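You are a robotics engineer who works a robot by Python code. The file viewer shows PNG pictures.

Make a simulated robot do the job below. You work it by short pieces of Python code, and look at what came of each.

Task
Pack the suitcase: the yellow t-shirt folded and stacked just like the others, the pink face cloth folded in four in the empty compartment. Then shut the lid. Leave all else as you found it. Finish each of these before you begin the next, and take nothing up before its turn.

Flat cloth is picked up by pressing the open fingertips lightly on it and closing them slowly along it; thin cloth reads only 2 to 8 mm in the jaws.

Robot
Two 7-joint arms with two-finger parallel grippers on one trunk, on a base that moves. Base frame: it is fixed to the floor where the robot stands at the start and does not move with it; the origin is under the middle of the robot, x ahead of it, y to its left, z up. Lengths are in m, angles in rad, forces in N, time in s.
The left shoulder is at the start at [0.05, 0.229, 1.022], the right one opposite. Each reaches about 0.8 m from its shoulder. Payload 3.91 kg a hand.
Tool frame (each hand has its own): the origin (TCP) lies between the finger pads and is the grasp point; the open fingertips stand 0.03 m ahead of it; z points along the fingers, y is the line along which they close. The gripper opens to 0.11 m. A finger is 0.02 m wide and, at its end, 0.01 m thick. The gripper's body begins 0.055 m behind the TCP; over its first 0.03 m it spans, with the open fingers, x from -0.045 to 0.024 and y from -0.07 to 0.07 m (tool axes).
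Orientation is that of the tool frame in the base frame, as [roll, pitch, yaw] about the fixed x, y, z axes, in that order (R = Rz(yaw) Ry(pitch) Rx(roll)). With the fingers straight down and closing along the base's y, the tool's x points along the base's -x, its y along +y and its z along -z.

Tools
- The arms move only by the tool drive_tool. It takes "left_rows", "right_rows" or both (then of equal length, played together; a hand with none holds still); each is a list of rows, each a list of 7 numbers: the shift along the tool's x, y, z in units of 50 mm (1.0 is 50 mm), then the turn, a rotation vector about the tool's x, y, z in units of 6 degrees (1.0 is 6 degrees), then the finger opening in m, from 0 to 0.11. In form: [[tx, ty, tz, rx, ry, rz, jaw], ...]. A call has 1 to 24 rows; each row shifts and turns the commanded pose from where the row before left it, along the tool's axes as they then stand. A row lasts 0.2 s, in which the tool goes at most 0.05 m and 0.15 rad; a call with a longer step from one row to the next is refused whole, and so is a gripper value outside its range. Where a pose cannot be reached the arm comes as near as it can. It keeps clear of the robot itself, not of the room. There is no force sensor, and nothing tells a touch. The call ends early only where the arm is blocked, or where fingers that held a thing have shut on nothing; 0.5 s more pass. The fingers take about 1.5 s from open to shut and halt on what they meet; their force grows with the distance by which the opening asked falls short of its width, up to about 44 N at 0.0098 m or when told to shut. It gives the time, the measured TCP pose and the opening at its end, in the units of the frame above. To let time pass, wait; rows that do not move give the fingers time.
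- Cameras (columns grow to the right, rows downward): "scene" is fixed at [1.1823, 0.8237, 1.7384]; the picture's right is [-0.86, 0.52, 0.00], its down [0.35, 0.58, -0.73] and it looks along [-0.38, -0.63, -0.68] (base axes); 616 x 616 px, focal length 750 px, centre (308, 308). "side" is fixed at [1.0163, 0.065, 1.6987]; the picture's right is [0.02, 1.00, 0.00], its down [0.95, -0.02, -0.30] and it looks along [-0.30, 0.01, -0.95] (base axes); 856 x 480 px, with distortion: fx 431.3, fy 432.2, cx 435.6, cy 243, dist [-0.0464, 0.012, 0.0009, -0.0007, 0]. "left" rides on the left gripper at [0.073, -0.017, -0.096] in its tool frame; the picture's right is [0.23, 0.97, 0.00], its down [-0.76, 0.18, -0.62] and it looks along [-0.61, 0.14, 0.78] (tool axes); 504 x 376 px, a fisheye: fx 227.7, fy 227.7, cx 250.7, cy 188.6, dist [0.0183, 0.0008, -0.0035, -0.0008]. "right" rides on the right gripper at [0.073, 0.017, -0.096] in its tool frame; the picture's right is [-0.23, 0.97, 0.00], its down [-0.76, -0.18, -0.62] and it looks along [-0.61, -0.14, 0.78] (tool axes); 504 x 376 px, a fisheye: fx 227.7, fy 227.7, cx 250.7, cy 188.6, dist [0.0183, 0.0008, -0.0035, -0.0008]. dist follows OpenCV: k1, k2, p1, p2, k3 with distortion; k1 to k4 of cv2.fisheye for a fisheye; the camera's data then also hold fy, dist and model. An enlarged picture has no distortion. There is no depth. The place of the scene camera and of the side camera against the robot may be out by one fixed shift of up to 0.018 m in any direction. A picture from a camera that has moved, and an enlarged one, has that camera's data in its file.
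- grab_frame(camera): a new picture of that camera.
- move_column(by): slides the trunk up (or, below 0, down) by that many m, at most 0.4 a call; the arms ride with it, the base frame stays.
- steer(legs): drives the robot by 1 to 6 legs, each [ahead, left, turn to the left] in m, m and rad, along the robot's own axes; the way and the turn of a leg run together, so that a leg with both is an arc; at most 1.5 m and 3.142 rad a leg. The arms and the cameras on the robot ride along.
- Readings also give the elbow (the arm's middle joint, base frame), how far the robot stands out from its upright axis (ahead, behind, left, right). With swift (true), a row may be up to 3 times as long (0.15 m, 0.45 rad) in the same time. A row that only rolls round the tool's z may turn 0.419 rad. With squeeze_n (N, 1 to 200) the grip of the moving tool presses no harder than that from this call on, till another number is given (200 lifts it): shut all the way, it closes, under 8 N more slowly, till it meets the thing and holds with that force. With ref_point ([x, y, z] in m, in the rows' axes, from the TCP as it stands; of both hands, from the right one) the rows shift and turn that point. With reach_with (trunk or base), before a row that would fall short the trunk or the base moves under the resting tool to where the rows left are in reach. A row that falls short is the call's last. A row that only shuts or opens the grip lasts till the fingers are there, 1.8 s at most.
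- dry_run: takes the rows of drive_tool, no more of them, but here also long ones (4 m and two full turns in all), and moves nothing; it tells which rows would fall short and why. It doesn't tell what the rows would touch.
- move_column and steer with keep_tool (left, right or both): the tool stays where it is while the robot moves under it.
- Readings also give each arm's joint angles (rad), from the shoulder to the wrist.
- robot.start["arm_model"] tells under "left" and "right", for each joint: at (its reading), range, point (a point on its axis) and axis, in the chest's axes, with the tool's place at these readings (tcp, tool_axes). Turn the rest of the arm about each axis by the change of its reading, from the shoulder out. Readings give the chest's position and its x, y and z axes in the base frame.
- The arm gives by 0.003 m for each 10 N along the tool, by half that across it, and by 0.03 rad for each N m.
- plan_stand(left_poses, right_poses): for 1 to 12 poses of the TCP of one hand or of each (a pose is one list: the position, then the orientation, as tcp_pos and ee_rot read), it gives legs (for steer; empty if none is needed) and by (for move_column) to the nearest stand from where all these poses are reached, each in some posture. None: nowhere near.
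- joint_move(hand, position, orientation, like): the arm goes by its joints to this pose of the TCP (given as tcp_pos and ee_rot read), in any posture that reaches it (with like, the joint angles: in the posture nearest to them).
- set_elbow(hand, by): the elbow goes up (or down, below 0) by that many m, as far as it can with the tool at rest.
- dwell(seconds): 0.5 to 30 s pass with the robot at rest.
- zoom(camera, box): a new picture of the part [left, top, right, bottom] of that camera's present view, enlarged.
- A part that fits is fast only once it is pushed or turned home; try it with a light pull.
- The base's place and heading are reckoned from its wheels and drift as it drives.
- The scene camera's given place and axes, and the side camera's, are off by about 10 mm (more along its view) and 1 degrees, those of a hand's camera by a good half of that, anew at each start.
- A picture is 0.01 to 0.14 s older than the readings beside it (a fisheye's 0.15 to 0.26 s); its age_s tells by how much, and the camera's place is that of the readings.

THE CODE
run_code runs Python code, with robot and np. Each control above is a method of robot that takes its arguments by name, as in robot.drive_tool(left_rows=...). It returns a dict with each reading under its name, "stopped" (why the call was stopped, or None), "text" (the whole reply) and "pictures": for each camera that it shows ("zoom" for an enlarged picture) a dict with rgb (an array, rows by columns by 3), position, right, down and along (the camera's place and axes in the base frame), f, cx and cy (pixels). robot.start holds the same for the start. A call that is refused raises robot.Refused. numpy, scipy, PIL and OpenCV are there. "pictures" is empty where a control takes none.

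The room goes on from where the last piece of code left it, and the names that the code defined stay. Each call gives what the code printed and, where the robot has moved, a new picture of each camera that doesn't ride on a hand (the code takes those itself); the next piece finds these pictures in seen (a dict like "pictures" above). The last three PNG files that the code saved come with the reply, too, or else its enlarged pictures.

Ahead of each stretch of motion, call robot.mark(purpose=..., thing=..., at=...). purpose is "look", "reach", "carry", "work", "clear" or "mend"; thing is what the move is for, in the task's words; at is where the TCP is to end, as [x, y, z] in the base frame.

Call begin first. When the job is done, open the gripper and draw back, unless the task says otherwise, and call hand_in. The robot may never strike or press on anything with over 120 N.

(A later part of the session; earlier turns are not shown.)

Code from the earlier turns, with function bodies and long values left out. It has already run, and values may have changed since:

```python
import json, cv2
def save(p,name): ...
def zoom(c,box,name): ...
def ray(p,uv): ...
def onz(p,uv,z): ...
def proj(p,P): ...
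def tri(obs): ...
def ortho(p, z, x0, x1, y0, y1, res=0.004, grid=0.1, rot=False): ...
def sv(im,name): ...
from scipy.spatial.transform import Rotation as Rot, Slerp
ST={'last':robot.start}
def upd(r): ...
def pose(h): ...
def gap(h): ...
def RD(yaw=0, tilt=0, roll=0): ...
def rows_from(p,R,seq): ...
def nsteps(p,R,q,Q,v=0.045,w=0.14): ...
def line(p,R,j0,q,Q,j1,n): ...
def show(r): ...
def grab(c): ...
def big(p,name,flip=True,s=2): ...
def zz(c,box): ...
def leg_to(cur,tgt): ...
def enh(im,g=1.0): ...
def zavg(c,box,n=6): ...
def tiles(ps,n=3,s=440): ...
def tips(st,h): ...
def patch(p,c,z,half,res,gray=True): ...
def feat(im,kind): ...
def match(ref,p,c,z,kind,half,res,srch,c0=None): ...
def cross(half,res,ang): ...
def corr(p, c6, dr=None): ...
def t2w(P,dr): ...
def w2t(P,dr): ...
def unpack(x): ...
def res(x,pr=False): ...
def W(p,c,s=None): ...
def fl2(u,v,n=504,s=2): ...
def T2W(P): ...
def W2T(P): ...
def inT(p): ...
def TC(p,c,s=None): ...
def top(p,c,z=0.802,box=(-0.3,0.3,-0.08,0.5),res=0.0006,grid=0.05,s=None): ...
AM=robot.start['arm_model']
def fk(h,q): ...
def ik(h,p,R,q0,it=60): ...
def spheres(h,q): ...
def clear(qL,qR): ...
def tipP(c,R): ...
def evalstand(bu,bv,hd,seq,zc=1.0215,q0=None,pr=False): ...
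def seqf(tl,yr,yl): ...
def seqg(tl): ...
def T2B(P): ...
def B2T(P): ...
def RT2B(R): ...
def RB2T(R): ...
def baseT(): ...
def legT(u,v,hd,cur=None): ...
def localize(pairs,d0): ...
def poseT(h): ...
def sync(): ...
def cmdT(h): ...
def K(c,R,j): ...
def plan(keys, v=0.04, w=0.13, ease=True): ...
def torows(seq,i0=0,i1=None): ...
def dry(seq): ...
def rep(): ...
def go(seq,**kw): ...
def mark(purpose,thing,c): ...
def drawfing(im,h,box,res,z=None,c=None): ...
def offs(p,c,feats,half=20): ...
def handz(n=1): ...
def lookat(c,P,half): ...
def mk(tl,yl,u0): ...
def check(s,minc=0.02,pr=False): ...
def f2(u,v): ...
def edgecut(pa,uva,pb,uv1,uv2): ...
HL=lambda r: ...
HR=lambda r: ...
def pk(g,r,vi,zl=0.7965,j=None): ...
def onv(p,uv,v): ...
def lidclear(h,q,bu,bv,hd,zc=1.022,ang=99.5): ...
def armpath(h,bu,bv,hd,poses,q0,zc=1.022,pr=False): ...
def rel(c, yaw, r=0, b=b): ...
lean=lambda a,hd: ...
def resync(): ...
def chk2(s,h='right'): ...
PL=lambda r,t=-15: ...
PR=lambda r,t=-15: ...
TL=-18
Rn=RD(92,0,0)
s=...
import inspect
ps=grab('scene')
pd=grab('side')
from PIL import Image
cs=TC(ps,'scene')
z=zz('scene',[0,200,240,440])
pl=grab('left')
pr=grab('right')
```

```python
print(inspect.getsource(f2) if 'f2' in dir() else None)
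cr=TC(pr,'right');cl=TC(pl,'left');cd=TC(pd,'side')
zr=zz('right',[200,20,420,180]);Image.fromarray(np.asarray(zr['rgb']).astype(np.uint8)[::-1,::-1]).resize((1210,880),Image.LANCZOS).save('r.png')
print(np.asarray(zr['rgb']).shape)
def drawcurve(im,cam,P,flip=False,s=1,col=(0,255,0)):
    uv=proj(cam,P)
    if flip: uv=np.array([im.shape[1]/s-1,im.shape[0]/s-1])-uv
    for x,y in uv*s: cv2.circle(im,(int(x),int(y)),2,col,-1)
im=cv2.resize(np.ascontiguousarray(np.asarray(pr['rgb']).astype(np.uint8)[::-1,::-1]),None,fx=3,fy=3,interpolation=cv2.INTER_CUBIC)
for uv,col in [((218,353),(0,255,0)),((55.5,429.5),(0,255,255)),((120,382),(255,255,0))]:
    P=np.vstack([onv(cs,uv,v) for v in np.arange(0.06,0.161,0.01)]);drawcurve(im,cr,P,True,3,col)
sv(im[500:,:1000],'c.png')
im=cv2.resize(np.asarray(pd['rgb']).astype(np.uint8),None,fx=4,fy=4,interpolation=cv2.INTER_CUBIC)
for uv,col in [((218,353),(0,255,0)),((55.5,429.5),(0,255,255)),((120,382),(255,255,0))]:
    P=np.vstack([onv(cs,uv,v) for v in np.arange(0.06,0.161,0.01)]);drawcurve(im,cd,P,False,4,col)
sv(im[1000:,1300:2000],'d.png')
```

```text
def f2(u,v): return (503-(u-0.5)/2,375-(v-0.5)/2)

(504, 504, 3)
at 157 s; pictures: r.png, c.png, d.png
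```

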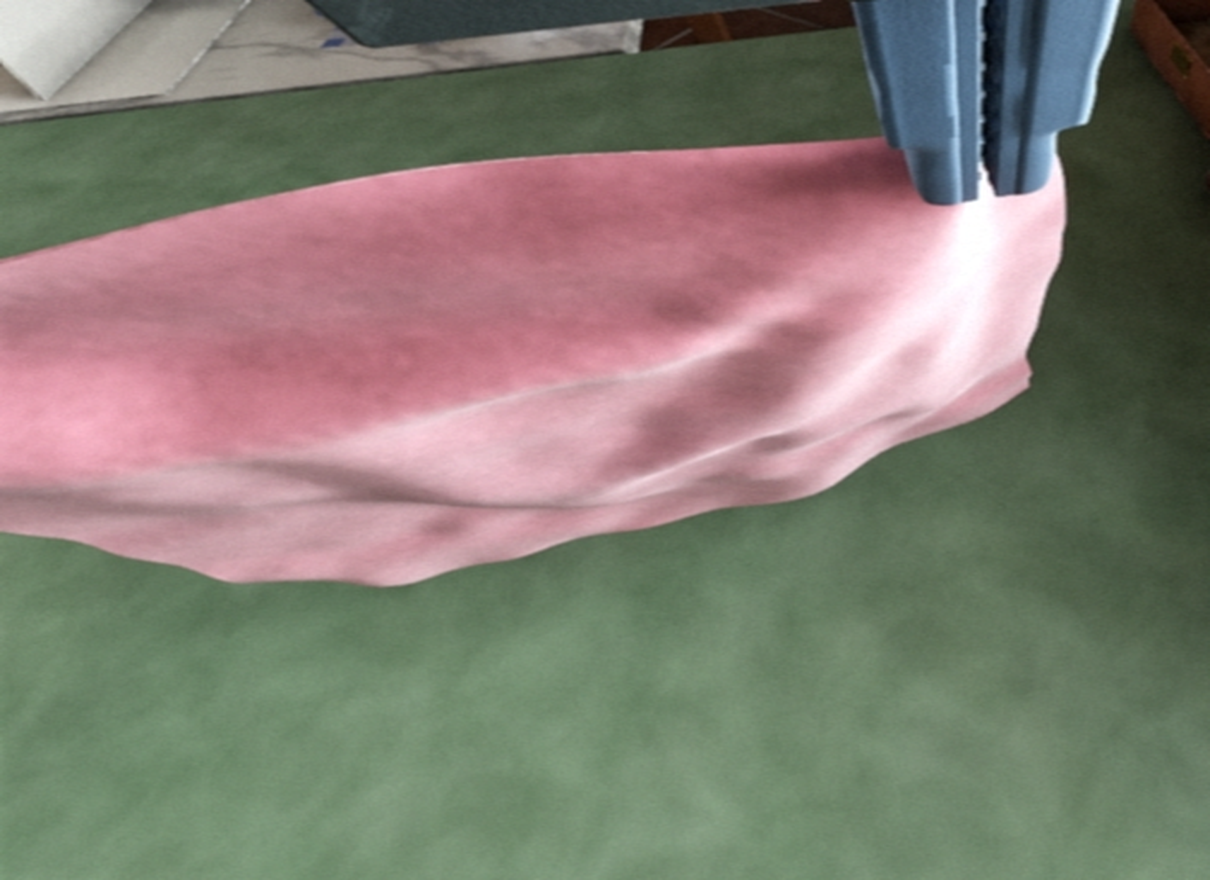

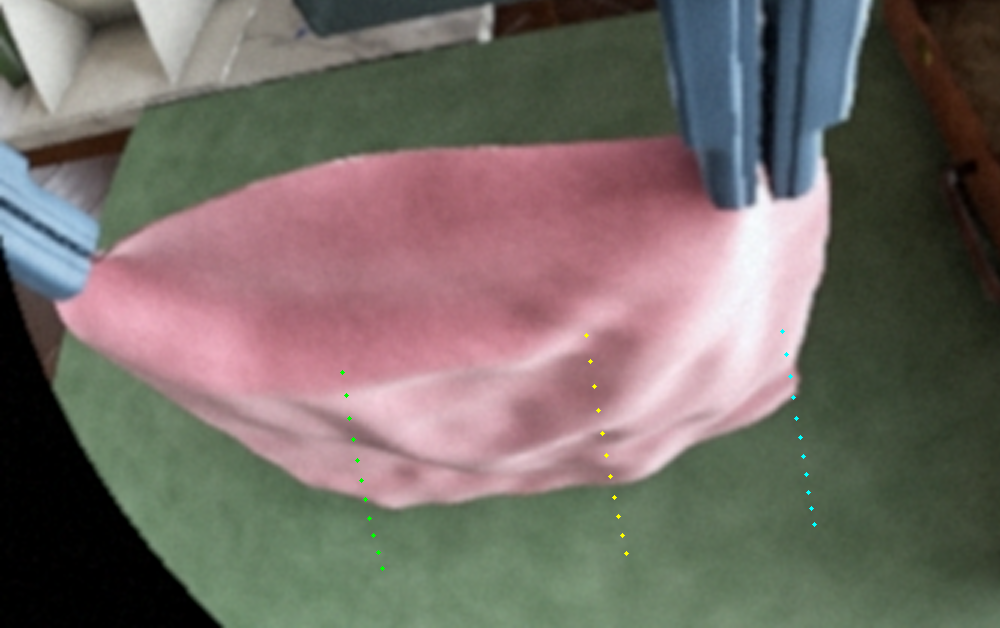

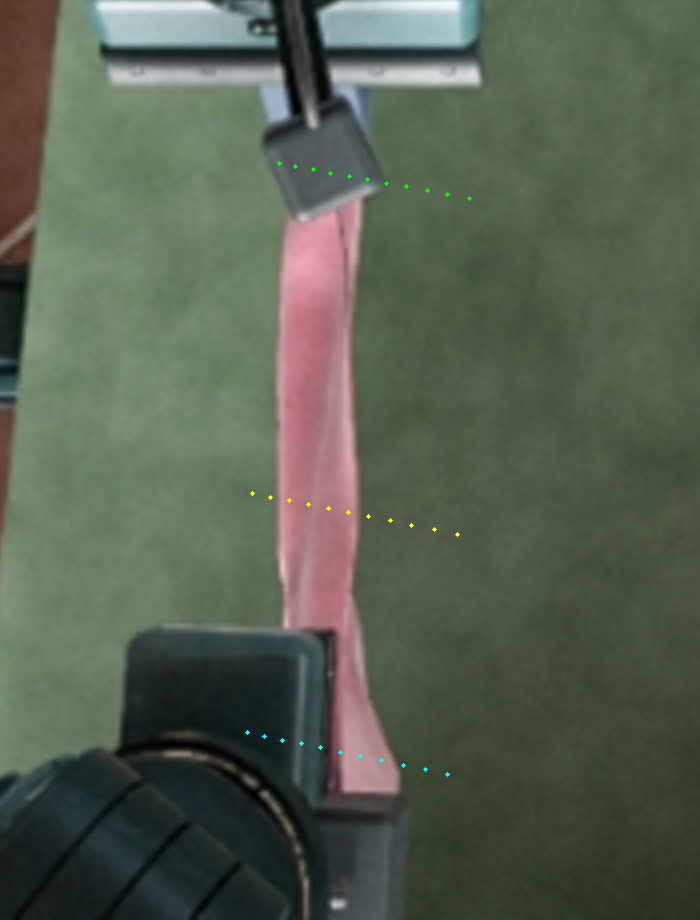

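```python
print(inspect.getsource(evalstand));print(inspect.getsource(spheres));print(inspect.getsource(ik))
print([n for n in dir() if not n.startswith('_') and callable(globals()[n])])
print(ST['last']['left_joint angles'],ST['last']['right_joint angles'],ST['last']['chest position'],baseT())
```

```text
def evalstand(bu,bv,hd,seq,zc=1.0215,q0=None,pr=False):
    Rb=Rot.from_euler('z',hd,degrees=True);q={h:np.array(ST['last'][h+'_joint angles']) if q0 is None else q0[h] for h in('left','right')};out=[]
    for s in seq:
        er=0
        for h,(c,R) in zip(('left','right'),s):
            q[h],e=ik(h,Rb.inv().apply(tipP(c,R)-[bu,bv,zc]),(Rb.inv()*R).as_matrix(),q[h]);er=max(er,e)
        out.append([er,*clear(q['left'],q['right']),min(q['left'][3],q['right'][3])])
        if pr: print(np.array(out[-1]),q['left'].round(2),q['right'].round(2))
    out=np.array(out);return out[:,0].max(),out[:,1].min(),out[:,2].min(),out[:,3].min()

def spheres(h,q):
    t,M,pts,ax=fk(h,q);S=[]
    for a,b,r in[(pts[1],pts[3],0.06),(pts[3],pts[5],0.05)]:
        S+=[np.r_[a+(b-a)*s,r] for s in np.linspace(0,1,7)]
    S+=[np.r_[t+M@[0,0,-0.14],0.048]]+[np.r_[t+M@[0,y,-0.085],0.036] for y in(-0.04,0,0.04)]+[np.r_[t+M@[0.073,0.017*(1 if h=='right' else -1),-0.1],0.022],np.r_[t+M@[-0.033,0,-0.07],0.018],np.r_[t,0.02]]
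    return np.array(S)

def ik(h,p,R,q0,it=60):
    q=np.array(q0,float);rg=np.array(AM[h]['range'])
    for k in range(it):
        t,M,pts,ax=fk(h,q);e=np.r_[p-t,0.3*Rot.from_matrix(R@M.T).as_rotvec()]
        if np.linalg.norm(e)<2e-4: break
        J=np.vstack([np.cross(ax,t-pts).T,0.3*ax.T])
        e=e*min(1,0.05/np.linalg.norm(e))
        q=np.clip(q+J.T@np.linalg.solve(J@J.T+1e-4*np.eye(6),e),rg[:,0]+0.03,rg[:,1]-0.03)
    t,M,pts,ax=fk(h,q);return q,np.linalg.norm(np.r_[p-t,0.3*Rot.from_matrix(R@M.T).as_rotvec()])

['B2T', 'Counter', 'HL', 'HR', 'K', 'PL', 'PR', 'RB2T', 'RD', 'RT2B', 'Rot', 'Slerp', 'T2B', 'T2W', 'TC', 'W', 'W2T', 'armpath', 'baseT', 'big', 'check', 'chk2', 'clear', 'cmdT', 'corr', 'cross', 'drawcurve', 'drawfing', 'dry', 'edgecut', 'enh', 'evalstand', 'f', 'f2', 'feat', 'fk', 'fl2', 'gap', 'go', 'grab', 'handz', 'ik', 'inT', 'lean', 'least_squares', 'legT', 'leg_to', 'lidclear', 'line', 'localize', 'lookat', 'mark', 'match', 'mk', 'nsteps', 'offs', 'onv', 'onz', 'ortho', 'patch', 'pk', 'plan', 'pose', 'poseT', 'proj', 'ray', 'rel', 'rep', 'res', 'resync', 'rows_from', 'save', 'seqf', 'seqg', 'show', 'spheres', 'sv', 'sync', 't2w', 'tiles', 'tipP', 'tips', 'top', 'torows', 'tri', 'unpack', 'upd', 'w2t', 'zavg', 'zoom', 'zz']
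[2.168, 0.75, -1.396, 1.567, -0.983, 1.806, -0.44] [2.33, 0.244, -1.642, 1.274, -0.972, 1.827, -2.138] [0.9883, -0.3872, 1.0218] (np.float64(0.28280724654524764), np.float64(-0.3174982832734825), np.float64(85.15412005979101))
at 157 s; pictures: none, as the robot has not moved
```

```python
b=baseT()
def seqfold(vf,ua,ub,t=8):
    c=[cmdT('left'),cmdT('right')]
    L0=(np.array([0.16,vf+0.12,0.85]),PL(4,-18));R0=(np.array([0.355,vf+0.12,0.85]),RD(90,6,0))
    S=[(L0,R0)]
    for a in np.linspace(0,1,9)[1:]:
        S.append(((L0[0]*(1-a)+a*np.array([ua,vf+0.02,0.87]),RD(180-90*a,-18+(18+t)*a,0)),(R0[0]*(1-a)+a*np.array([0.355,vf+0.12,0.87]),RD(90-180*a,t,0))))
    for a in np.linspace(0,1,5)[1:]:
        S.append(((np.array([ua,vf+0.02,0.87]),RD(90,t,0)),(np.array([0.355*(1-a)+a*ua,vf+0.12,0.87]),RD(270,t,0))))
    n=len(S)
    for a in np.linspace(0,np.pi,9):
        u=(ua+ub)/2+(ua-ub)/2*np.cos(a);z=0.80+0.11*np.sin(a)
        S.append(((np.array([u,vf+0.02,z]),RD(90,t,0)),(np.array([u,vf+0.12,z]),RD(270,t,0))))
    return S,n
for vf in(0.03,0.06,0.09,0.12):
    for ua,ub in[(0.13,0.36),(0.36,0.13)]:
        for t in (8,14):
            S,n=seqfold(vf,ua,ub,t)
            q={h:np.array(ST['last'][h+'_joint angles']) for h in('left','right')}
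            Rb=Rot.from_euler('z',b[2],degrees=True)
            for s in S[:n]:
                for h,(c,R) in zip(('left','right'),s): q[h],e=ik(h,Rb.inv().apply(tipP(c,R)-[b[0],b[1],1.0218]),(Rb.inv()*R).as_matrix(),q[h])
            print(vf,ua,ub,t,np.array(evalstand(*b,S[n:],q0=q)))
```

```text
0.03 0.13 0.36 8 [0.0969 0.0264 0.0959 0.5294]
0.03 0.13 0.36 14 [0.1459 0.0483 0.084  0.3257]
0.03 0.36 0.13 8 [0.0955 0.0211 0.0959 0.5258]
0.03 0.36 0.13 14 [0.1456 0.0436 0.084  0.323 ]
0.06 0.13 0.36 8 [0.1659 0.0155 0.1258 0.2613]
0.06 0.13 0.36 14 [0.1853 0.0327 0.1139 0.1493]
0.06 0.36 0.13 8 [0.1657 0.0114 0.1229 0.2595]
0.06 0.36 0.13 14 [0.1842 0.0271 0.1139 0.1498]
0.09 0.13 0.36 8 [0.1861 0.0005 0.1308 0.1565]
0.09 0.13 0.36 14 [0.145  0.0111 0.1307 0.1834]
0.09 0.36 0.13 8 [ 0.1862 -0.0057  0.129   0.1521]
0.09 0.36 0.13 14 [0.1928 0.0075 0.1339 0.0649]
0.12 0.13 0.36 8 [ 0.1979 -0.0658  0.1311  0.0649]
0.12 0.13 0.36 14 [ 0.1773 -0.0299  0.1315  0.0649]
0.12 0.36 0.13 8 [ 0.1515 -0.0278  0.135   0.2349]
0.12 0.36 0.13 14 [ 0.1543 -0.0304  0.1299  0.0957]
at 157 s; pictures: none, as the robot has not moved
```

```python
print(np.array(AM['right']['range']),np.array(AM['left']['range']))
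S,n=seqfold(0.03,0.13,0.36,8)
evalstand(*b,S,pr=True)
```

```text
[[-1.1519  2.9671]
 [-0.4014  2.5656]
 [-2.5656  2.5656]
 [ 0.0349  2.5133]
 [-2.8623  2.8623]
 [-2.0071  2.0071]
 [-3.002   3.002 ]] [[-1.1519  2.9671]
 [-0.4014  2.5656]
 [-2.5656  2.5656]
 [ 0.0349  2.5133]
 [-2.8623  2.8623]
 [-2.0071  2.0071]
 [-3.002   3.002 ]]
[0.     0.0737 0.2033 1.6353] [ 1.71  0.93 -1.63  1.91 -1.38  1.29 -0.51] [ 1.95  0.31 -1.9   1.64 -1.31  1.31 -1.98]
[0.0001 0.0616 0.2075 1.637 ] [ 1.72  0.88 -1.63  1.84 -1.29  1.41 -0.73] [ 1.99  0.27 -1.94  1.64 -1.31  1.31 -1.56]
[0.0001 0.0412 0.2054 1.5872] [ 1.74  0.86 -1.63  1.86 -1.29  1.48 -0.88] [ 2.02  0.22 -1.98  1.59 -1.26  1.34 -1.19]
[0.0001 0.0299 0.2031 1.5271] [ 1.75  0.85 -1.63  1.9  -1.31  1.54 -1.02] [ 2.04  0.18 -2.01  1.53 -1.19  1.37 -0.85]
[0.0001 0.0454 0.2019 1.4654] [ 1.77  0.84 -1.62  1.96 -1.33  1.57 -1.16] [ 2.05  0.14 -2.04  1.47 -1.11  1.39 -0.51]
[0.0001 0.0792 0.186  1.4111] [ 1.79  0.85 -1.62  2.03 -1.36  1.6  -1.29] [ 2.06  0.12 -2.08  1.41 -1.02  1.41 -0.19]
[0.0001 0.075  0.1614 1.3725] [ 1.8   0.87 -1.61  2.12 -1.4   1.61 -1.42] [ 2.08  0.11 -2.12  1.37 -0.93  1.4   0.14]
[0.0001 0.0912 0.141  1.3558] [ 1.81  0.9  -1.6   2.21 -1.44  1.61 -1.56] [ 2.1   0.11 -2.16  1.36 -0.84  1.37  0.48]
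[0.0001 0.1241 0.1266 1.3638] [ 1.82  0.95 -1.58  2.3  -1.47  1.6  -1.7 ] [ 2.13  0.12 -2.21  1.36 -0.76  1.32  0.81]
[0.0002 0.0869 0.1266 1.2418] [ 1.82  0.95 -1.58  2.3  -1.47  1.6  -1.7 ] [ 2.1  -0.02 -2.17  1.24 -0.73  1.35  0.86]
[0.0001 0.064  0.1266 1.0685] [ 1.82  0.95 -1.58  2.3  -1.47  1.6  -1.7 ] [ 2.05 -0.18 -2.14  1.07 -0.7   1.39  0.89]
[0.0001 0.0451 0.1198 0.8185] [ 1.82  0.95 -1.58  2.3  -1.47  1.6  -1.7 ] [ 1.99 -0.36 -2.13  0.82 -0.68  1.48  0.89]
[0.1061 0.0984 0.1266 0.4927] [ 1.82  0.95 -1.58  2.3  -1.47  1.6  -1.7 ] [ 1.83 -0.37 -1.9   0.49 -0.95  1.64  0.91]
[0.0969 0.0936 0.1266 0.5294] [ 1.68  0.95 -1.7   2.33 -1.7   1.48 -1.67] [ 1.64 -0.37 -1.8   0.53 -1.19  1.57  0.94]
[0.0746 0.077  0.1229 0.5562] [ 1.76  0.92 -1.63  2.31 -1.56  1.55 -1.67] [ 1.7  -0.37 -1.68  0.56 -1.26  1.66  0.96]
[0.0145 0.035  0.1133 0.6668] [ 1.83  0.82 -1.57  2.26 -1.45  1.6  -1.62] [ 1.76 -0.37 -1.62  0.67 -1.24  1.71  0.99]
[0.0001 0.0264 0.1026 0.855 ] [ 1.87  0.68 -1.53  2.18 -1.39  1.63 -1.55] [ 1.8  -0.24 -1.6   0.86 -1.22  1.73  1.04]
[0.0001 0.0264 0.0959 1.0318] [ 1.89  0.52 -1.52  2.08 -1.37  1.62 -1.49] [ 1.82 -0.09 -1.59  1.03 -1.22  1.73  1.06]
[0.0001 0.0264 0.0961 1.1838] [ 1.87  0.37 -1.54  1.99 -1.4   1.6  -1.44] [ 1.81  0.06 -1.6   1.18 -1.23  1.71  1.06]
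[0.     0.0265 0.1016 1.3006] [ 1.84  0.25 -1.58  1.91 -1.45  1.56 -1.4 ] [ 1.77  0.17 -1.63  1.3  -1.26  1.67  1.05]
[0.     0.0265 0.108  1.374 ] [ 1.78  0.16 -1.64  1.85 -1.52  1.51 -1.37] [ 1.72  0.25 -1.66  1.37 -1.3   1.62  1.03]
[0.     0.0265 0.1107 1.398 ] [ 1.71  0.13 -1.71  1.83 -1.61  1.45 -1.35] [ 1.65  0.28 -1.7   1.4  -1.35  1.55  1.02]
at 157 s; pictures: none, as the robot has not moved
```

```python
def seqfold(vf,ua,ub,t=8,r0=6,r1=25):
    L0=(np.array([ub+0.04,vf+0.12,0.85]),PL(4,-18));R0=(np.array([ua-0.02,vf+0.12,0.85]),RD(90,6,0))
    S=[(L0,R0)]
    for a in np.linspace(0,1,9)[1:]:
        S.append(((L0[0]*(1-a)+a*np.array([ub+0.04,vf+0.02,0.87]),RD(180-90*a,-18+(18+t)*a,0)),(R0[0]*(1-a)+a*np.array([ua,vf+0.12,0.87]),RD(90-180*a,t,0))))
    for a in np.linspace(0,1,5)[1:]:
        S.append(((np.array([(ub+0.04)*(1-a)+a*ua,vf+0.02,0.87]),RD(90,t,0)),(np.array([ua,vf+0.12,0.87]),RD(270,t,0))))
    n=len(S)
    for a in np.linspace(0,np.pi,9):
        u=(ua+ub)/2+(ua-ub)/2*np.cos(a);z=0.80+0.11*np.sin(a);r=r0+(r1-r0)*a/np.pi
        S.append(((np.array([u,vf+0.02,z]),RD(90,t,r)),(np.array([u,vf+0.12,z]),RD(270,t,-r))))
    return S,n
for vf in(0.03,0.06,0.09):
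    for sh in(0,0.03):
        S,n=seqfold(vf,0.37+sh,0.12+sh,10)
        print(vf,sh,np.array(evalstand(*b,S)))
S,n=seqfold(0.06,0.39,0.14,10);evalstand(*b,S,pr=True)
```

```text
0.03 0 [0.0002 0.0192 0.091  0.9508]
0.03 0.03 [0.0002 0.0192 0.092  1.0705]
0.06 0 [0.0002 0.0171 0.121  0.7075]
0.06 0.03 [0.0002 0.0136 0.1219 0.8593]
0.09 0 [0.062  0.0022 0.1326 0.2932]
0.09 0.03 [ 0.0002 -0.0011  0.1472  0.5543]
[0.     0.0689 0.2317 1.5211] [ 1.7   0.82 -1.63  1.77 -1.37  1.29 -0.54] [ 1.92  0.31 -1.9   1.52 -1.31  1.33 -2.08]
[0.0002 0.0536 0.2212 1.5597] [ 1.71  0.76 -1.63  1.69 -1.29  1.42 -0.76] [ 1.97  0.28 -1.95  1.56 -1.35  1.31 -1.63]
[0.0001 0.0325 0.2173 1.5014] [ 1.73  0.73 -1.63  1.71 -1.3   1.48 -0.9 ] [ 1.99  0.23 -1.99  1.5  -1.3   1.36 -1.27]
[0.0001 0.0192 0.2141 1.428 ] [ 1.75  0.71 -1.63  1.75 -1.32  1.53 -1.03] [ 2.    0.18 -2.02  1.43 -1.23  1.41 -0.94]
[0.0001 0.0312 0.2116 1.3499] [ 1.77  0.69 -1.63  1.81 -1.35  1.57 -1.16] [ 2.01  0.15 -2.05  1.35 -1.14  1.45 -0.61]
[0.0001 0.0644 0.2058 1.2786] [ 1.78  0.69 -1.63  1.88 -1.38  1.59 -1.28] [ 2.01  0.13 -2.08  1.28 -1.06  1.48 -0.29]
[0.0001 0.0615 0.1778 1.2257] [ 1.8   0.7  -1.63  1.97 -1.43  1.59 -1.4 ] [ 2.02  0.12 -2.11  1.23 -0.97  1.49  0.03]
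[0.0001 0.0823 0.1529 1.2009] [ 1.81  0.72 -1.62  2.07 -1.47  1.59 -1.52] [ 2.03  0.13 -2.15  1.2  -0.88  1.48  0.36]
[0.0001 0.1191 0.1329 1.209 ] [ 1.82  0.75 -1.61  2.17 -1.52  1.56 -1.64] [ 2.05  0.16 -2.19  1.21 -0.8   1.44  0.7 ]
[0.0001 0.088  0.1228 1.209 ] [ 1.82  0.57 -1.61  2.08 -1.52  1.56 -1.55] [ 2.05  0.16 -2.19  1.21 -0.8   1.44  0.7 ]
[0.0001 0.0698 0.1216 1.209 ] [ 1.81  0.39 -1.61  1.96 -1.52  1.55 -1.49] [ 2.05  0.16 -2.19  1.21 -0.8   1.44  0.7 ]
[0.0001 0.0514 0.1294 1.209 ] [ 1.81  0.22 -1.6   1.81 -1.51  1.55 -1.46] [ 2.05  0.16 -2.19  1.21 -0.8   1.44  0.7 ]
[0.0001 0.0149 0.1455 1.209 ] [ 1.8   0.05 -1.6   1.64 -1.51  1.55 -1.47] [ 2.05  0.16 -2.19  1.21 -0.8   1.44  0.7 ]
[0.     0.0223 0.1512 1.2673] [ 1.71 -0.04 -1.73  1.58 -1.59  1.53 -1.44] [ 1.93  0.22 -2.21  1.27 -0.83  1.25  0.68]
[0.     0.0171 0.1497 1.261 ] [ 1.79 -0.03 -1.68  1.57 -1.51  1.62 -1.46] [ 1.99  0.23 -2.16  1.26 -0.78  1.31  0.68]
[0.     0.0157 0.1418 1.2171] [ 1.85  0.03 -1.64  1.62 -1.45  1.7  -1.48] [ 2.02  0.2  -2.11  1.22 -0.73  1.36  0.71]
[0.     0.0177 0.1317 1.1441] [ 1.9   0.13 -1.62  1.71 -1.4   1.76 -1.49] [ 2.03  0.12 -2.06  1.14 -0.68  1.38  0.74]
[0.     0.0212 0.1245 1.052 ] [ 1.93  0.26 -1.63  1.82 -1.39  1.8  -1.5 ] [ 2.01  0.02 -2.03  1.05 -0.65  1.37  0.78]
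[0.     0.0236 0.1232 0.954 ] [ 1.93  0.39 -1.66  1.94 -1.41  1.82 -1.52] [ 1.97 -0.09 -2.    0.95 -0.63  1.34  0.8 ]
[0.     0.0248 0.1268 0.868 ] [ 1.9   0.49 -1.72  2.03 -1.47  1.81 -1.53] [ 1.9  -0.18 -2.    0.87 -0.63  1.29  0.8 ]
[0.     0.0257 0.1313 0.8155] [ 1.85  0.54 -1.79  2.09 -1.56  1.79 -1.53] [ 1.82 -0.24 -2.01  0.82 -0.64  1.22  0.79]
[0.0001 0.0268 0.1328 0.8135] [ 1.78  0.53 -1.88  2.08 -1.66  1.75 -1.49] [ 1.73 -0.24 -2.03  0.81 -0.66  1.12  0.76]
at 157 s; pictures: none, as the robot has not moved
```

```python
RL=PL(4,-18);RR=RD(90,6,0)
def both(v,z,ul=0.183,ur=0.383,**k): return dict(left=K([ul,v,z],RL,0),right=K([ur,v,z],RR,0),**k)
s=plan([both(0.16,1.11,0.172,0.369,n=2),both(0.195,1.095,n=2),both(0.203,1.075,n=2),both(0.19,1.052,n=2),both(0.165,1.03,n=2),both(0.09,0.975,n=4),both(0.02,0.922,n=4),both(0.005,0.912,n=2)])
if check(s):
    mark('work','pink face cloth',[0.383,0.005,0.912]);go(s)
    ps=grab('scene');pd=grab('side');pr=grab('right');pl=grab('left')
    box=(0.05,0.5,-0.05,0.3)
    sv(np.hstack([top(ps,'scene',0.802,box,0.0006),top(pd,'side',0.802,box,0.0006)]),'a.png');big(pr,'r.png');big(pl,'l.png')
```

```text
20 rows; model err/arm clear/body clear/q4 [0.0001 0.0747 0.0685 0.9578] every row is in reach
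t 161.0 stopped None chest z 1.0221
  left tip [0.1834 0.0052 0.9119] err [ 0.4  0.2 -0.1] rot err [-0.2  0.   0. ] gap 0.0018 elb [-0.179 -0.057  1.083] q [1.908, 1.009, -1.522, 2.372, -1.239, 1.353, -0.086]
  right tip [0.3834 0.0035 0.9126] err [ 0.4 -1.5  0.6] rot err [ 0.2  0.1 -0. ] gap 0.0015 elb [ 0.677 -0.073  1.175] q [2.176, 0.545, -1.773, 2.18, -1.183, 1.379, -1.669]
at 161 s; pictures: scene, side, a.png, r.png, l.png
```

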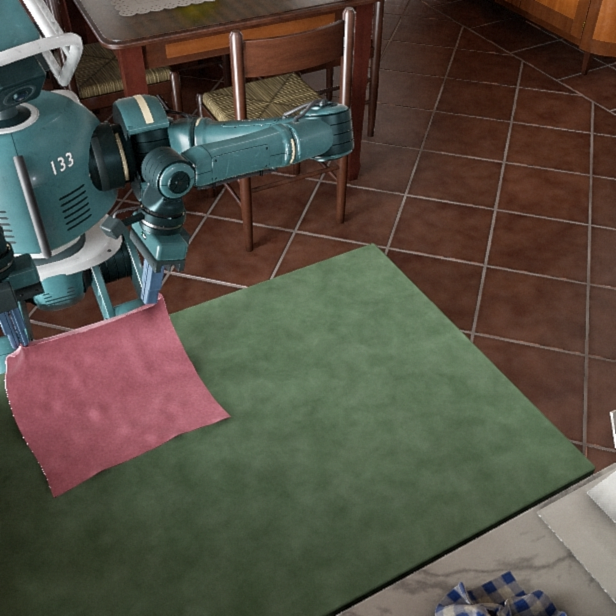

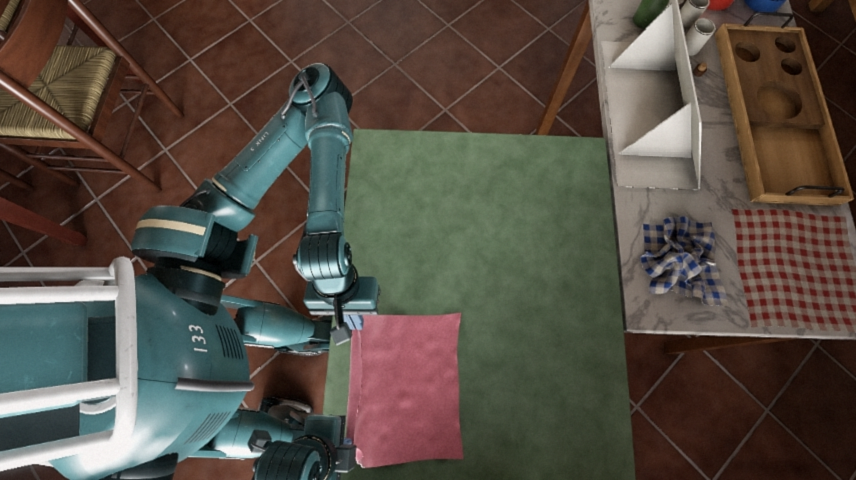

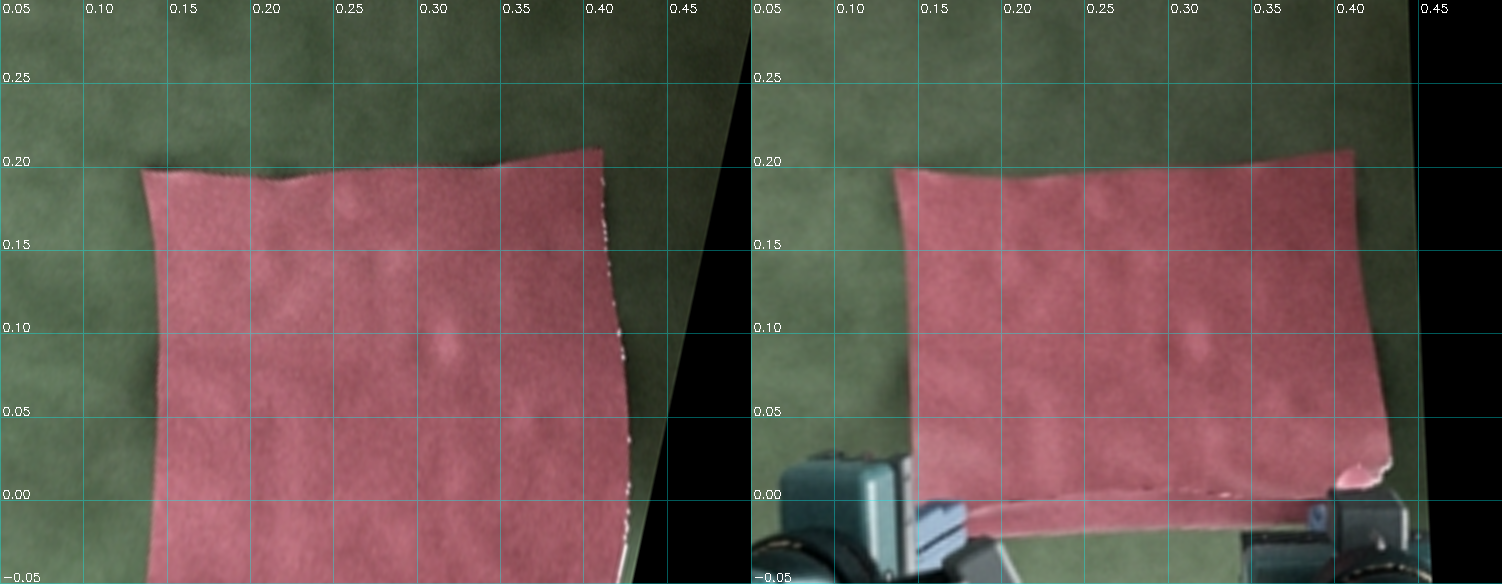

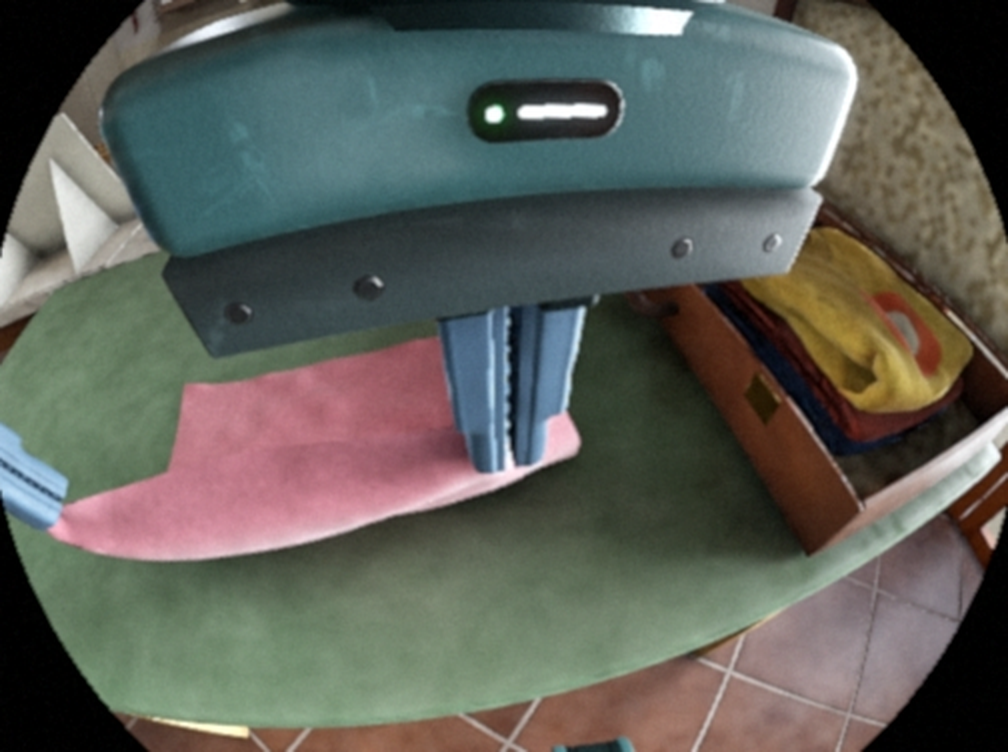

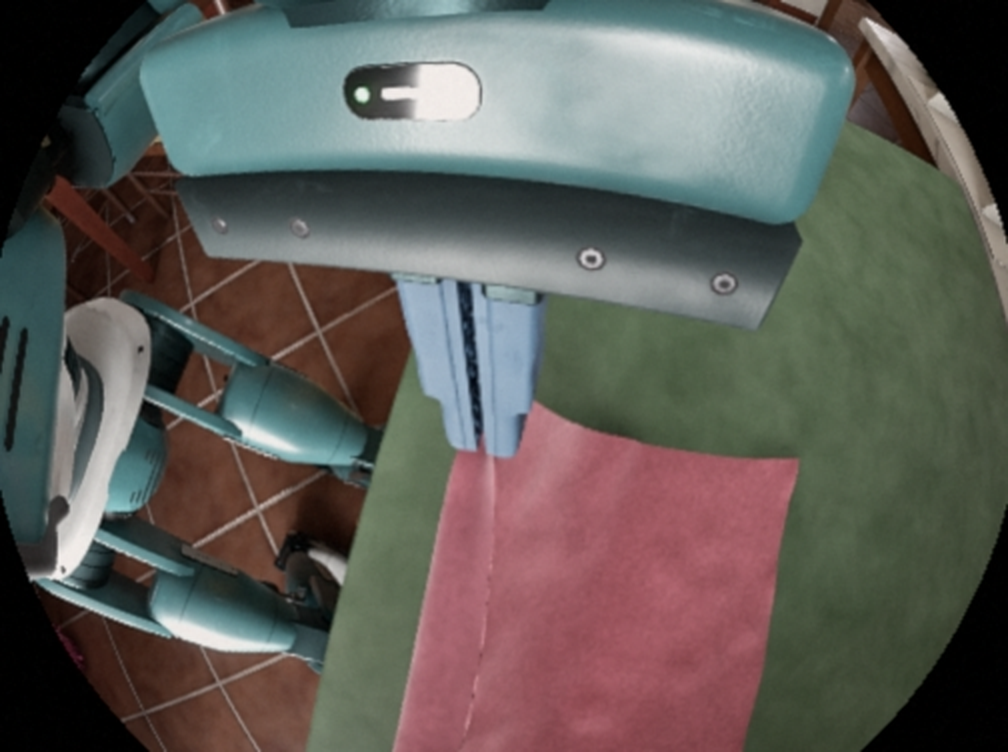

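```python
s=plan([both(0.05,0.914,0.179,0.382,n=2),both(0.10,0.899,0.174,0.378,n=2),both(0.142,0.866,0.170,0.374,n=2),both(0.168,0.834,0.168,0.372,n=3)])
if check(s):
    mark('work','pink face cloth',[0.372,0.182,0.812]);go(s)
    ps=grab('scene');pd=grab('side');pr=grab('right');pl=grab('left')
    box=(0.05,0.5,-0.02,0.28)
    z=zz('scene',[0,330,260,590]);Image.fromarray(np.asarray(z['rgb']).astype(np.uint8)).resize((1040,1040),Image.LANCZOS).save('a.png');big(pr,'r.png');big(pl,'l.png')
```

```text
9 rows; model err/arm clear/body clear/q4 [0.     0.0799 0.0897 1.5881] every row is in reach
t 163.3 stopped None chest z 1.0212
  left tip [0.1695 0.1692 0.8345] err [1.5 1.2 0.5] rot err [-0.  -0.4 -0.2] gap 0.0018 elb [-0.148 -0.017  1.042] q [1.674, 0.867, -1.637, 1.817, -1.395, 1.257, -0.548]
  right tip [0.3704 0.1676 0.834 ] err [-1.6 -0.4 -0. ] rot err [-0.   0.1  0.3] gap 0.0015 elb [ 0.622 -0.011  1.111] q [1.895, 0.335, -1.902, 1.583, -1.354, 1.306, -2.046]
at 163 s; pictures: scene, side, a.png, r.png, l.png
```

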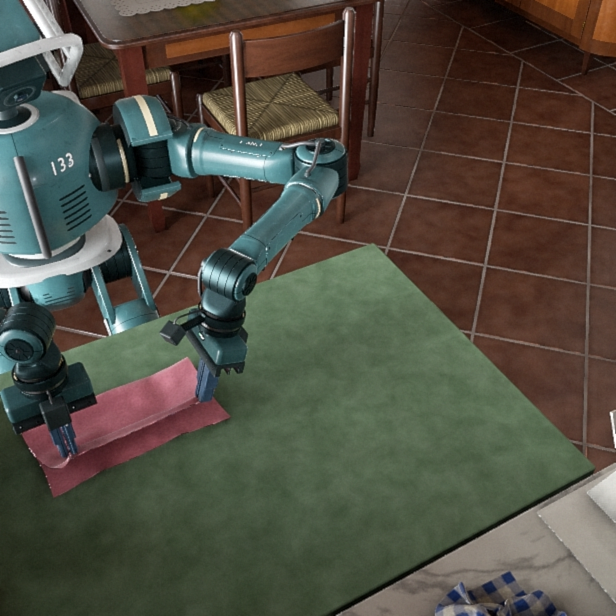

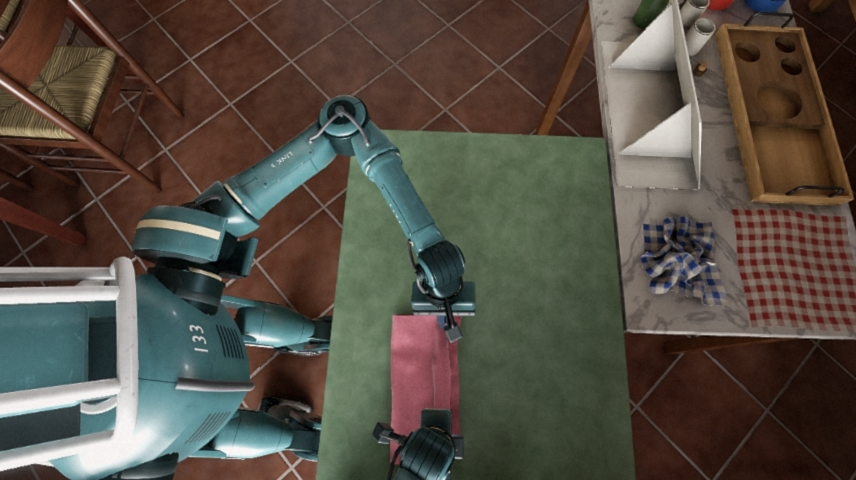

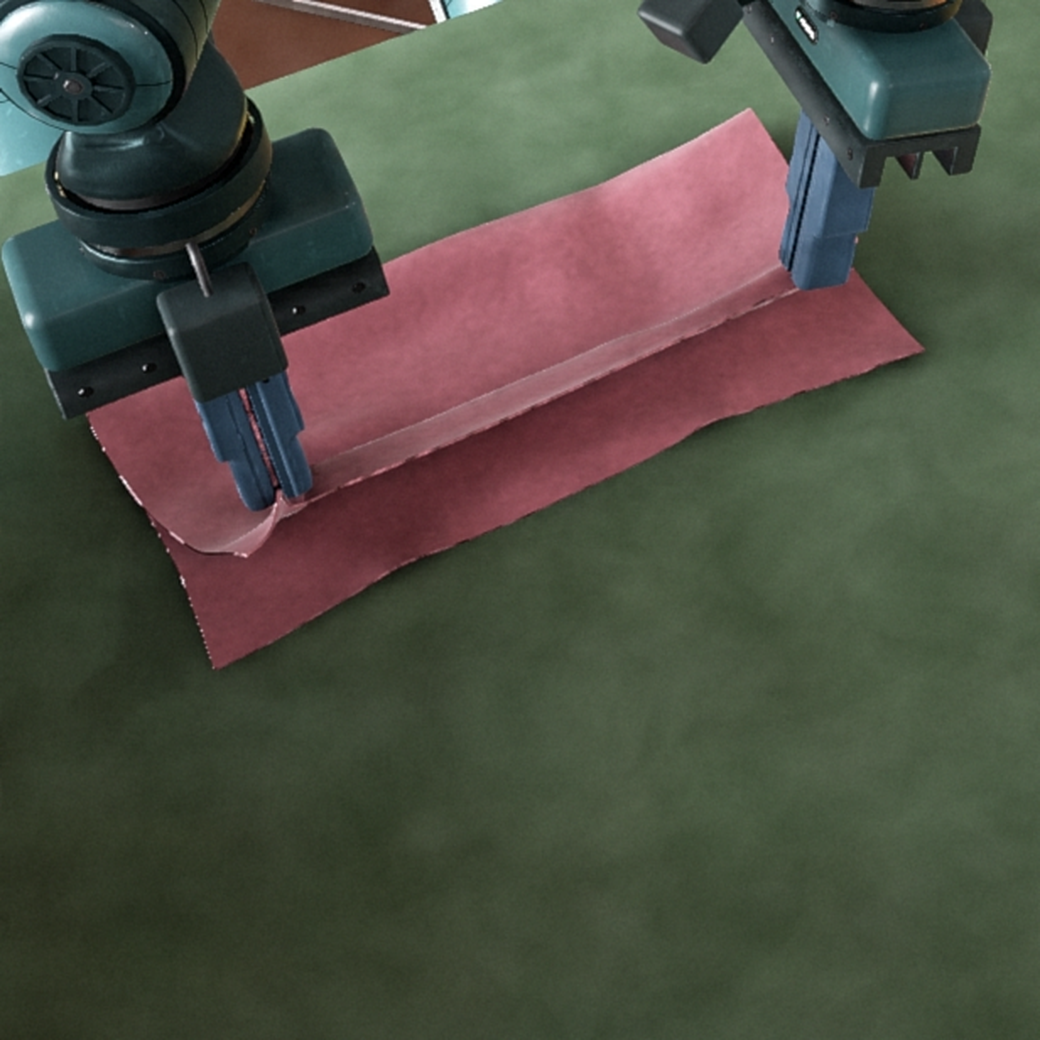

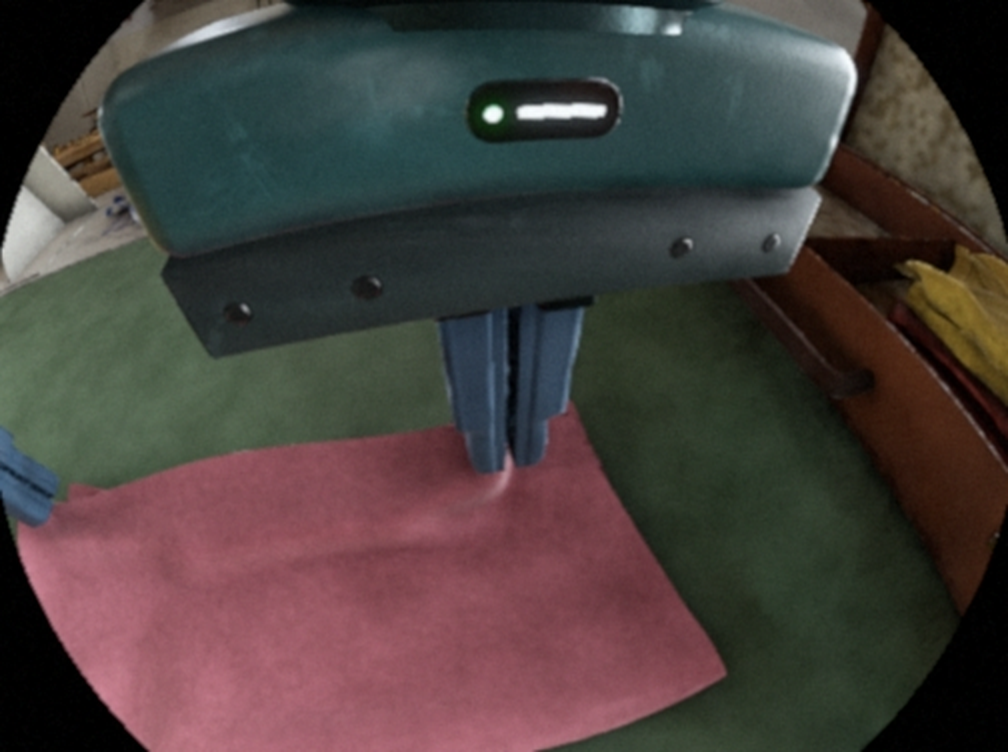

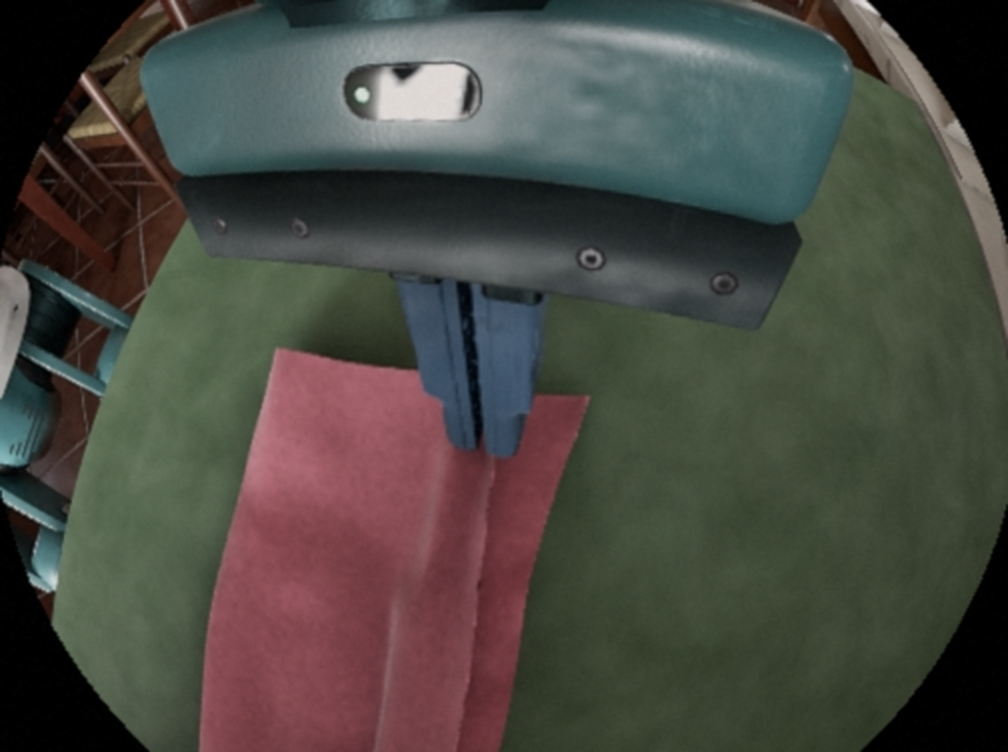

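```python
cz=TC(z,'scene');sc=np.asarray(z['rgb']).shape[0]/1040
for nm,uv,zs in[('TR corner',(245,556),(0.815,0.825,0.835)),('edge mid',(560,397),(0.815,0.825,0.835)),('strip',(560,368),(0.825,0.835)),('low R',(215,667),(0.802,)),('low L',(923,350),(0.802,)),('low mid',(620,472),(0.802,)),('fold L',(751,109),(0.808,)),('fold R',(88,415),(0.808,)),('rtip',(275,505),(0.834,)),('ltip',(812,280),(0.832,))]:
    print(nm,[onz(cz,np.array(uv)*sc,zq).round(3) for zq in zs])
cl=TC(pl,'left');cd=TC(pd,'side')
for uv in[(478,570),(470,700),(410,570),(278,350),(590,397),(545,540),(200,740)]: print(uv,[onz(cl,f2(*uv),zq).round(3) for zq in(0.802,0.82,0.83)])
box=(0.08,0.46,0.0,0.25)
sv(np.vstack([top(pd,'side',0.803,box,0.0004),top(pd,'side',0.826,box,0.0004)]),'a.png')
```

```text
TR corner [array([[0.389, 0.18 , 0.815]]), array([[0.389, 0.188, 0.825]]), array([[0.389, 0.196, 0.835]])]
edge mid [array([[0.267, 0.167, 0.815]]), array([[0.268, 0.175, 0.825]]), array([[0.269, 0.183, 0.835]])]
strip [array([[0.263, 0.162, 0.825]]), array([[0.265, 0.17 , 0.835]])]
low R [array([[0.41 , 0.211, 0.802]])]
low L [array([[0.135, 0.201, 0.802]])]
low mid [array([[0.257, 0.2  , 0.802]])]
fold L [array([[0.146, 0.057, 0.808]])]
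fold R [array([[0.423, 0.085, 0.808]])]
rtip [array([[0.374, 0.179, 0.834]])]
ltip [array([[0.166, 0.173, 0.832]])]
(478, 570) [array([[0.22 , 0.176, 0.802]]), array([[0.218, 0.177, 0.82 ]]), array([[0.217, 0.178, 0.83 ]])]
(470, 700) [array([[0.275, 0.186, 0.802]]), array([[0.267, 0.186, 0.82 ]]), array([[0.263, 0.186, 0.83 ]])]
(410, 570) [array([[0.227, 0.15 , 0.802]]), array([[0.225, 0.154, 0.82 ]]), array([[0.223, 0.155, 0.83 ]])]
(278, 350) [array([[0.151, 0.06 , 0.802]]), array([[0.156, 0.072, 0.82 ]]), array([[0.158, 0.079, 0.83 ]])]
(590, 397) [array([[0.14 , 0.206, 0.802]]), array([[0.146, 0.204, 0.82 ]]), array([[0.149, 0.202, 0.83 ]])]
(545, 540) [array([[0.202, 0.199, 0.802]]), array([[0.202, 0.198, 0.82 ]]), array([[0.202, 0.197, 0.83 ]])]
(200, 740) [array([[0.352, 0.068, 0.802]]), array([[0.337, 0.08 , 0.82 ]]), array([[0.328, 0.086, 0.83 ]])]
at 163 s; pictures: a.png
```

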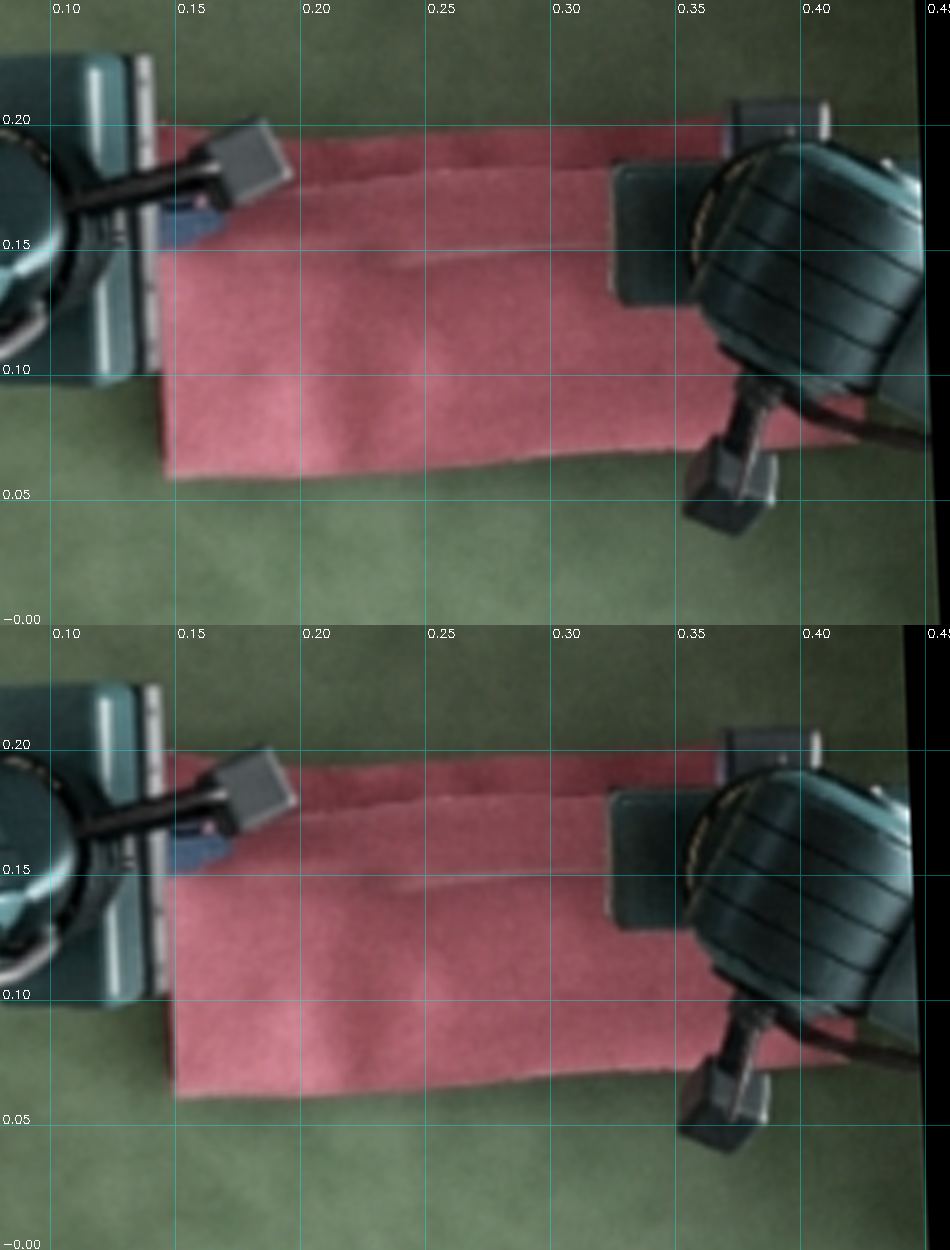

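```python
s=plan([both(0.181,0.822,0.169,0.372,n=2),both(0.186,0.812,0.170,0.372,n=2)])
if check(s):
    go(s)
    mark('clear','pink face cloth',[0.372,0.186,0.86])
    s=plan([dict(left=K([0.170,0.186,0.8125],RL,0.022),right=K([0.373,0.186,0.8125],RR,0.022),n=2),dict(left=K([0.170,0.187,0.822],RL,0.028),right=K([0.374,0.187,0.822],RR,0.028),n=2),dict(left=K([0.17,0.18,0.87],RL,0.032),right=K([0.376,0.186,0.87],RR,0.032),n=2)])
    go(s)
    ps=grab('scene');pd=grab('side');pr=grab('right');pl=grab('left')
    z=zz('scene',[0,330,260,590]);Image.fromarray(np.asarray(z['rgb']).astype(np.uint8)).resize((1040,1040),Image.LANCZOS).save('a.png');big(pr,'r.png');big(pl,'l.png')
```

```text
4 rows; model err/arm clear/body clear/q4 [0.0002 0.0804 0.2301 1.5069] every row is in reach
t 164.4 stopped None chest z 1.0221
  left tip [0.1713 0.1873 0.8127] err [1.3 1.3 0.7] rot err [ 0.3 -0.2 -0.1] gap 0.0018 elb [-0.138 -0.009  1.037] q [1.648, 0.827, -1.676, 1.742, -1.412, 1.21, -0.592]
  right tip [0.3709 0.1854 0.8125] err [-1.1 -0.6  0.5] rot err [0.1 0.1 0.3] gap 0.0015 elb [ 0.613 -0.004  1.096] q [1.843, 0.305, -1.92, 1.504, -1.381, 1.279, -2.086]
t 166.7 stopped None chest z 1.0221
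  left tip [0.1703 0.1805 0.8707] err [0.3 0.5 0.7] rot err [-0.1  0.  -0.2] gap 0.0318 elb [-0.14  -0.012  1.058] q [1.737, 0.833, -1.609, 1.751, -1.335, 1.332, -0.567]
  right tip [0.3753 0.1848 0.8711] err [-0.7 -1.2  1.1] rot err [0.3 0.1 0.3] gap 0.0327 elb [ 0.619 -0.014  1.121] q [1.927, 0.326, -1.854, 1.492, -1.312, 1.384, -2.121]
at 167 s; pictures: scene, side, a.png, r.png, l.png
```

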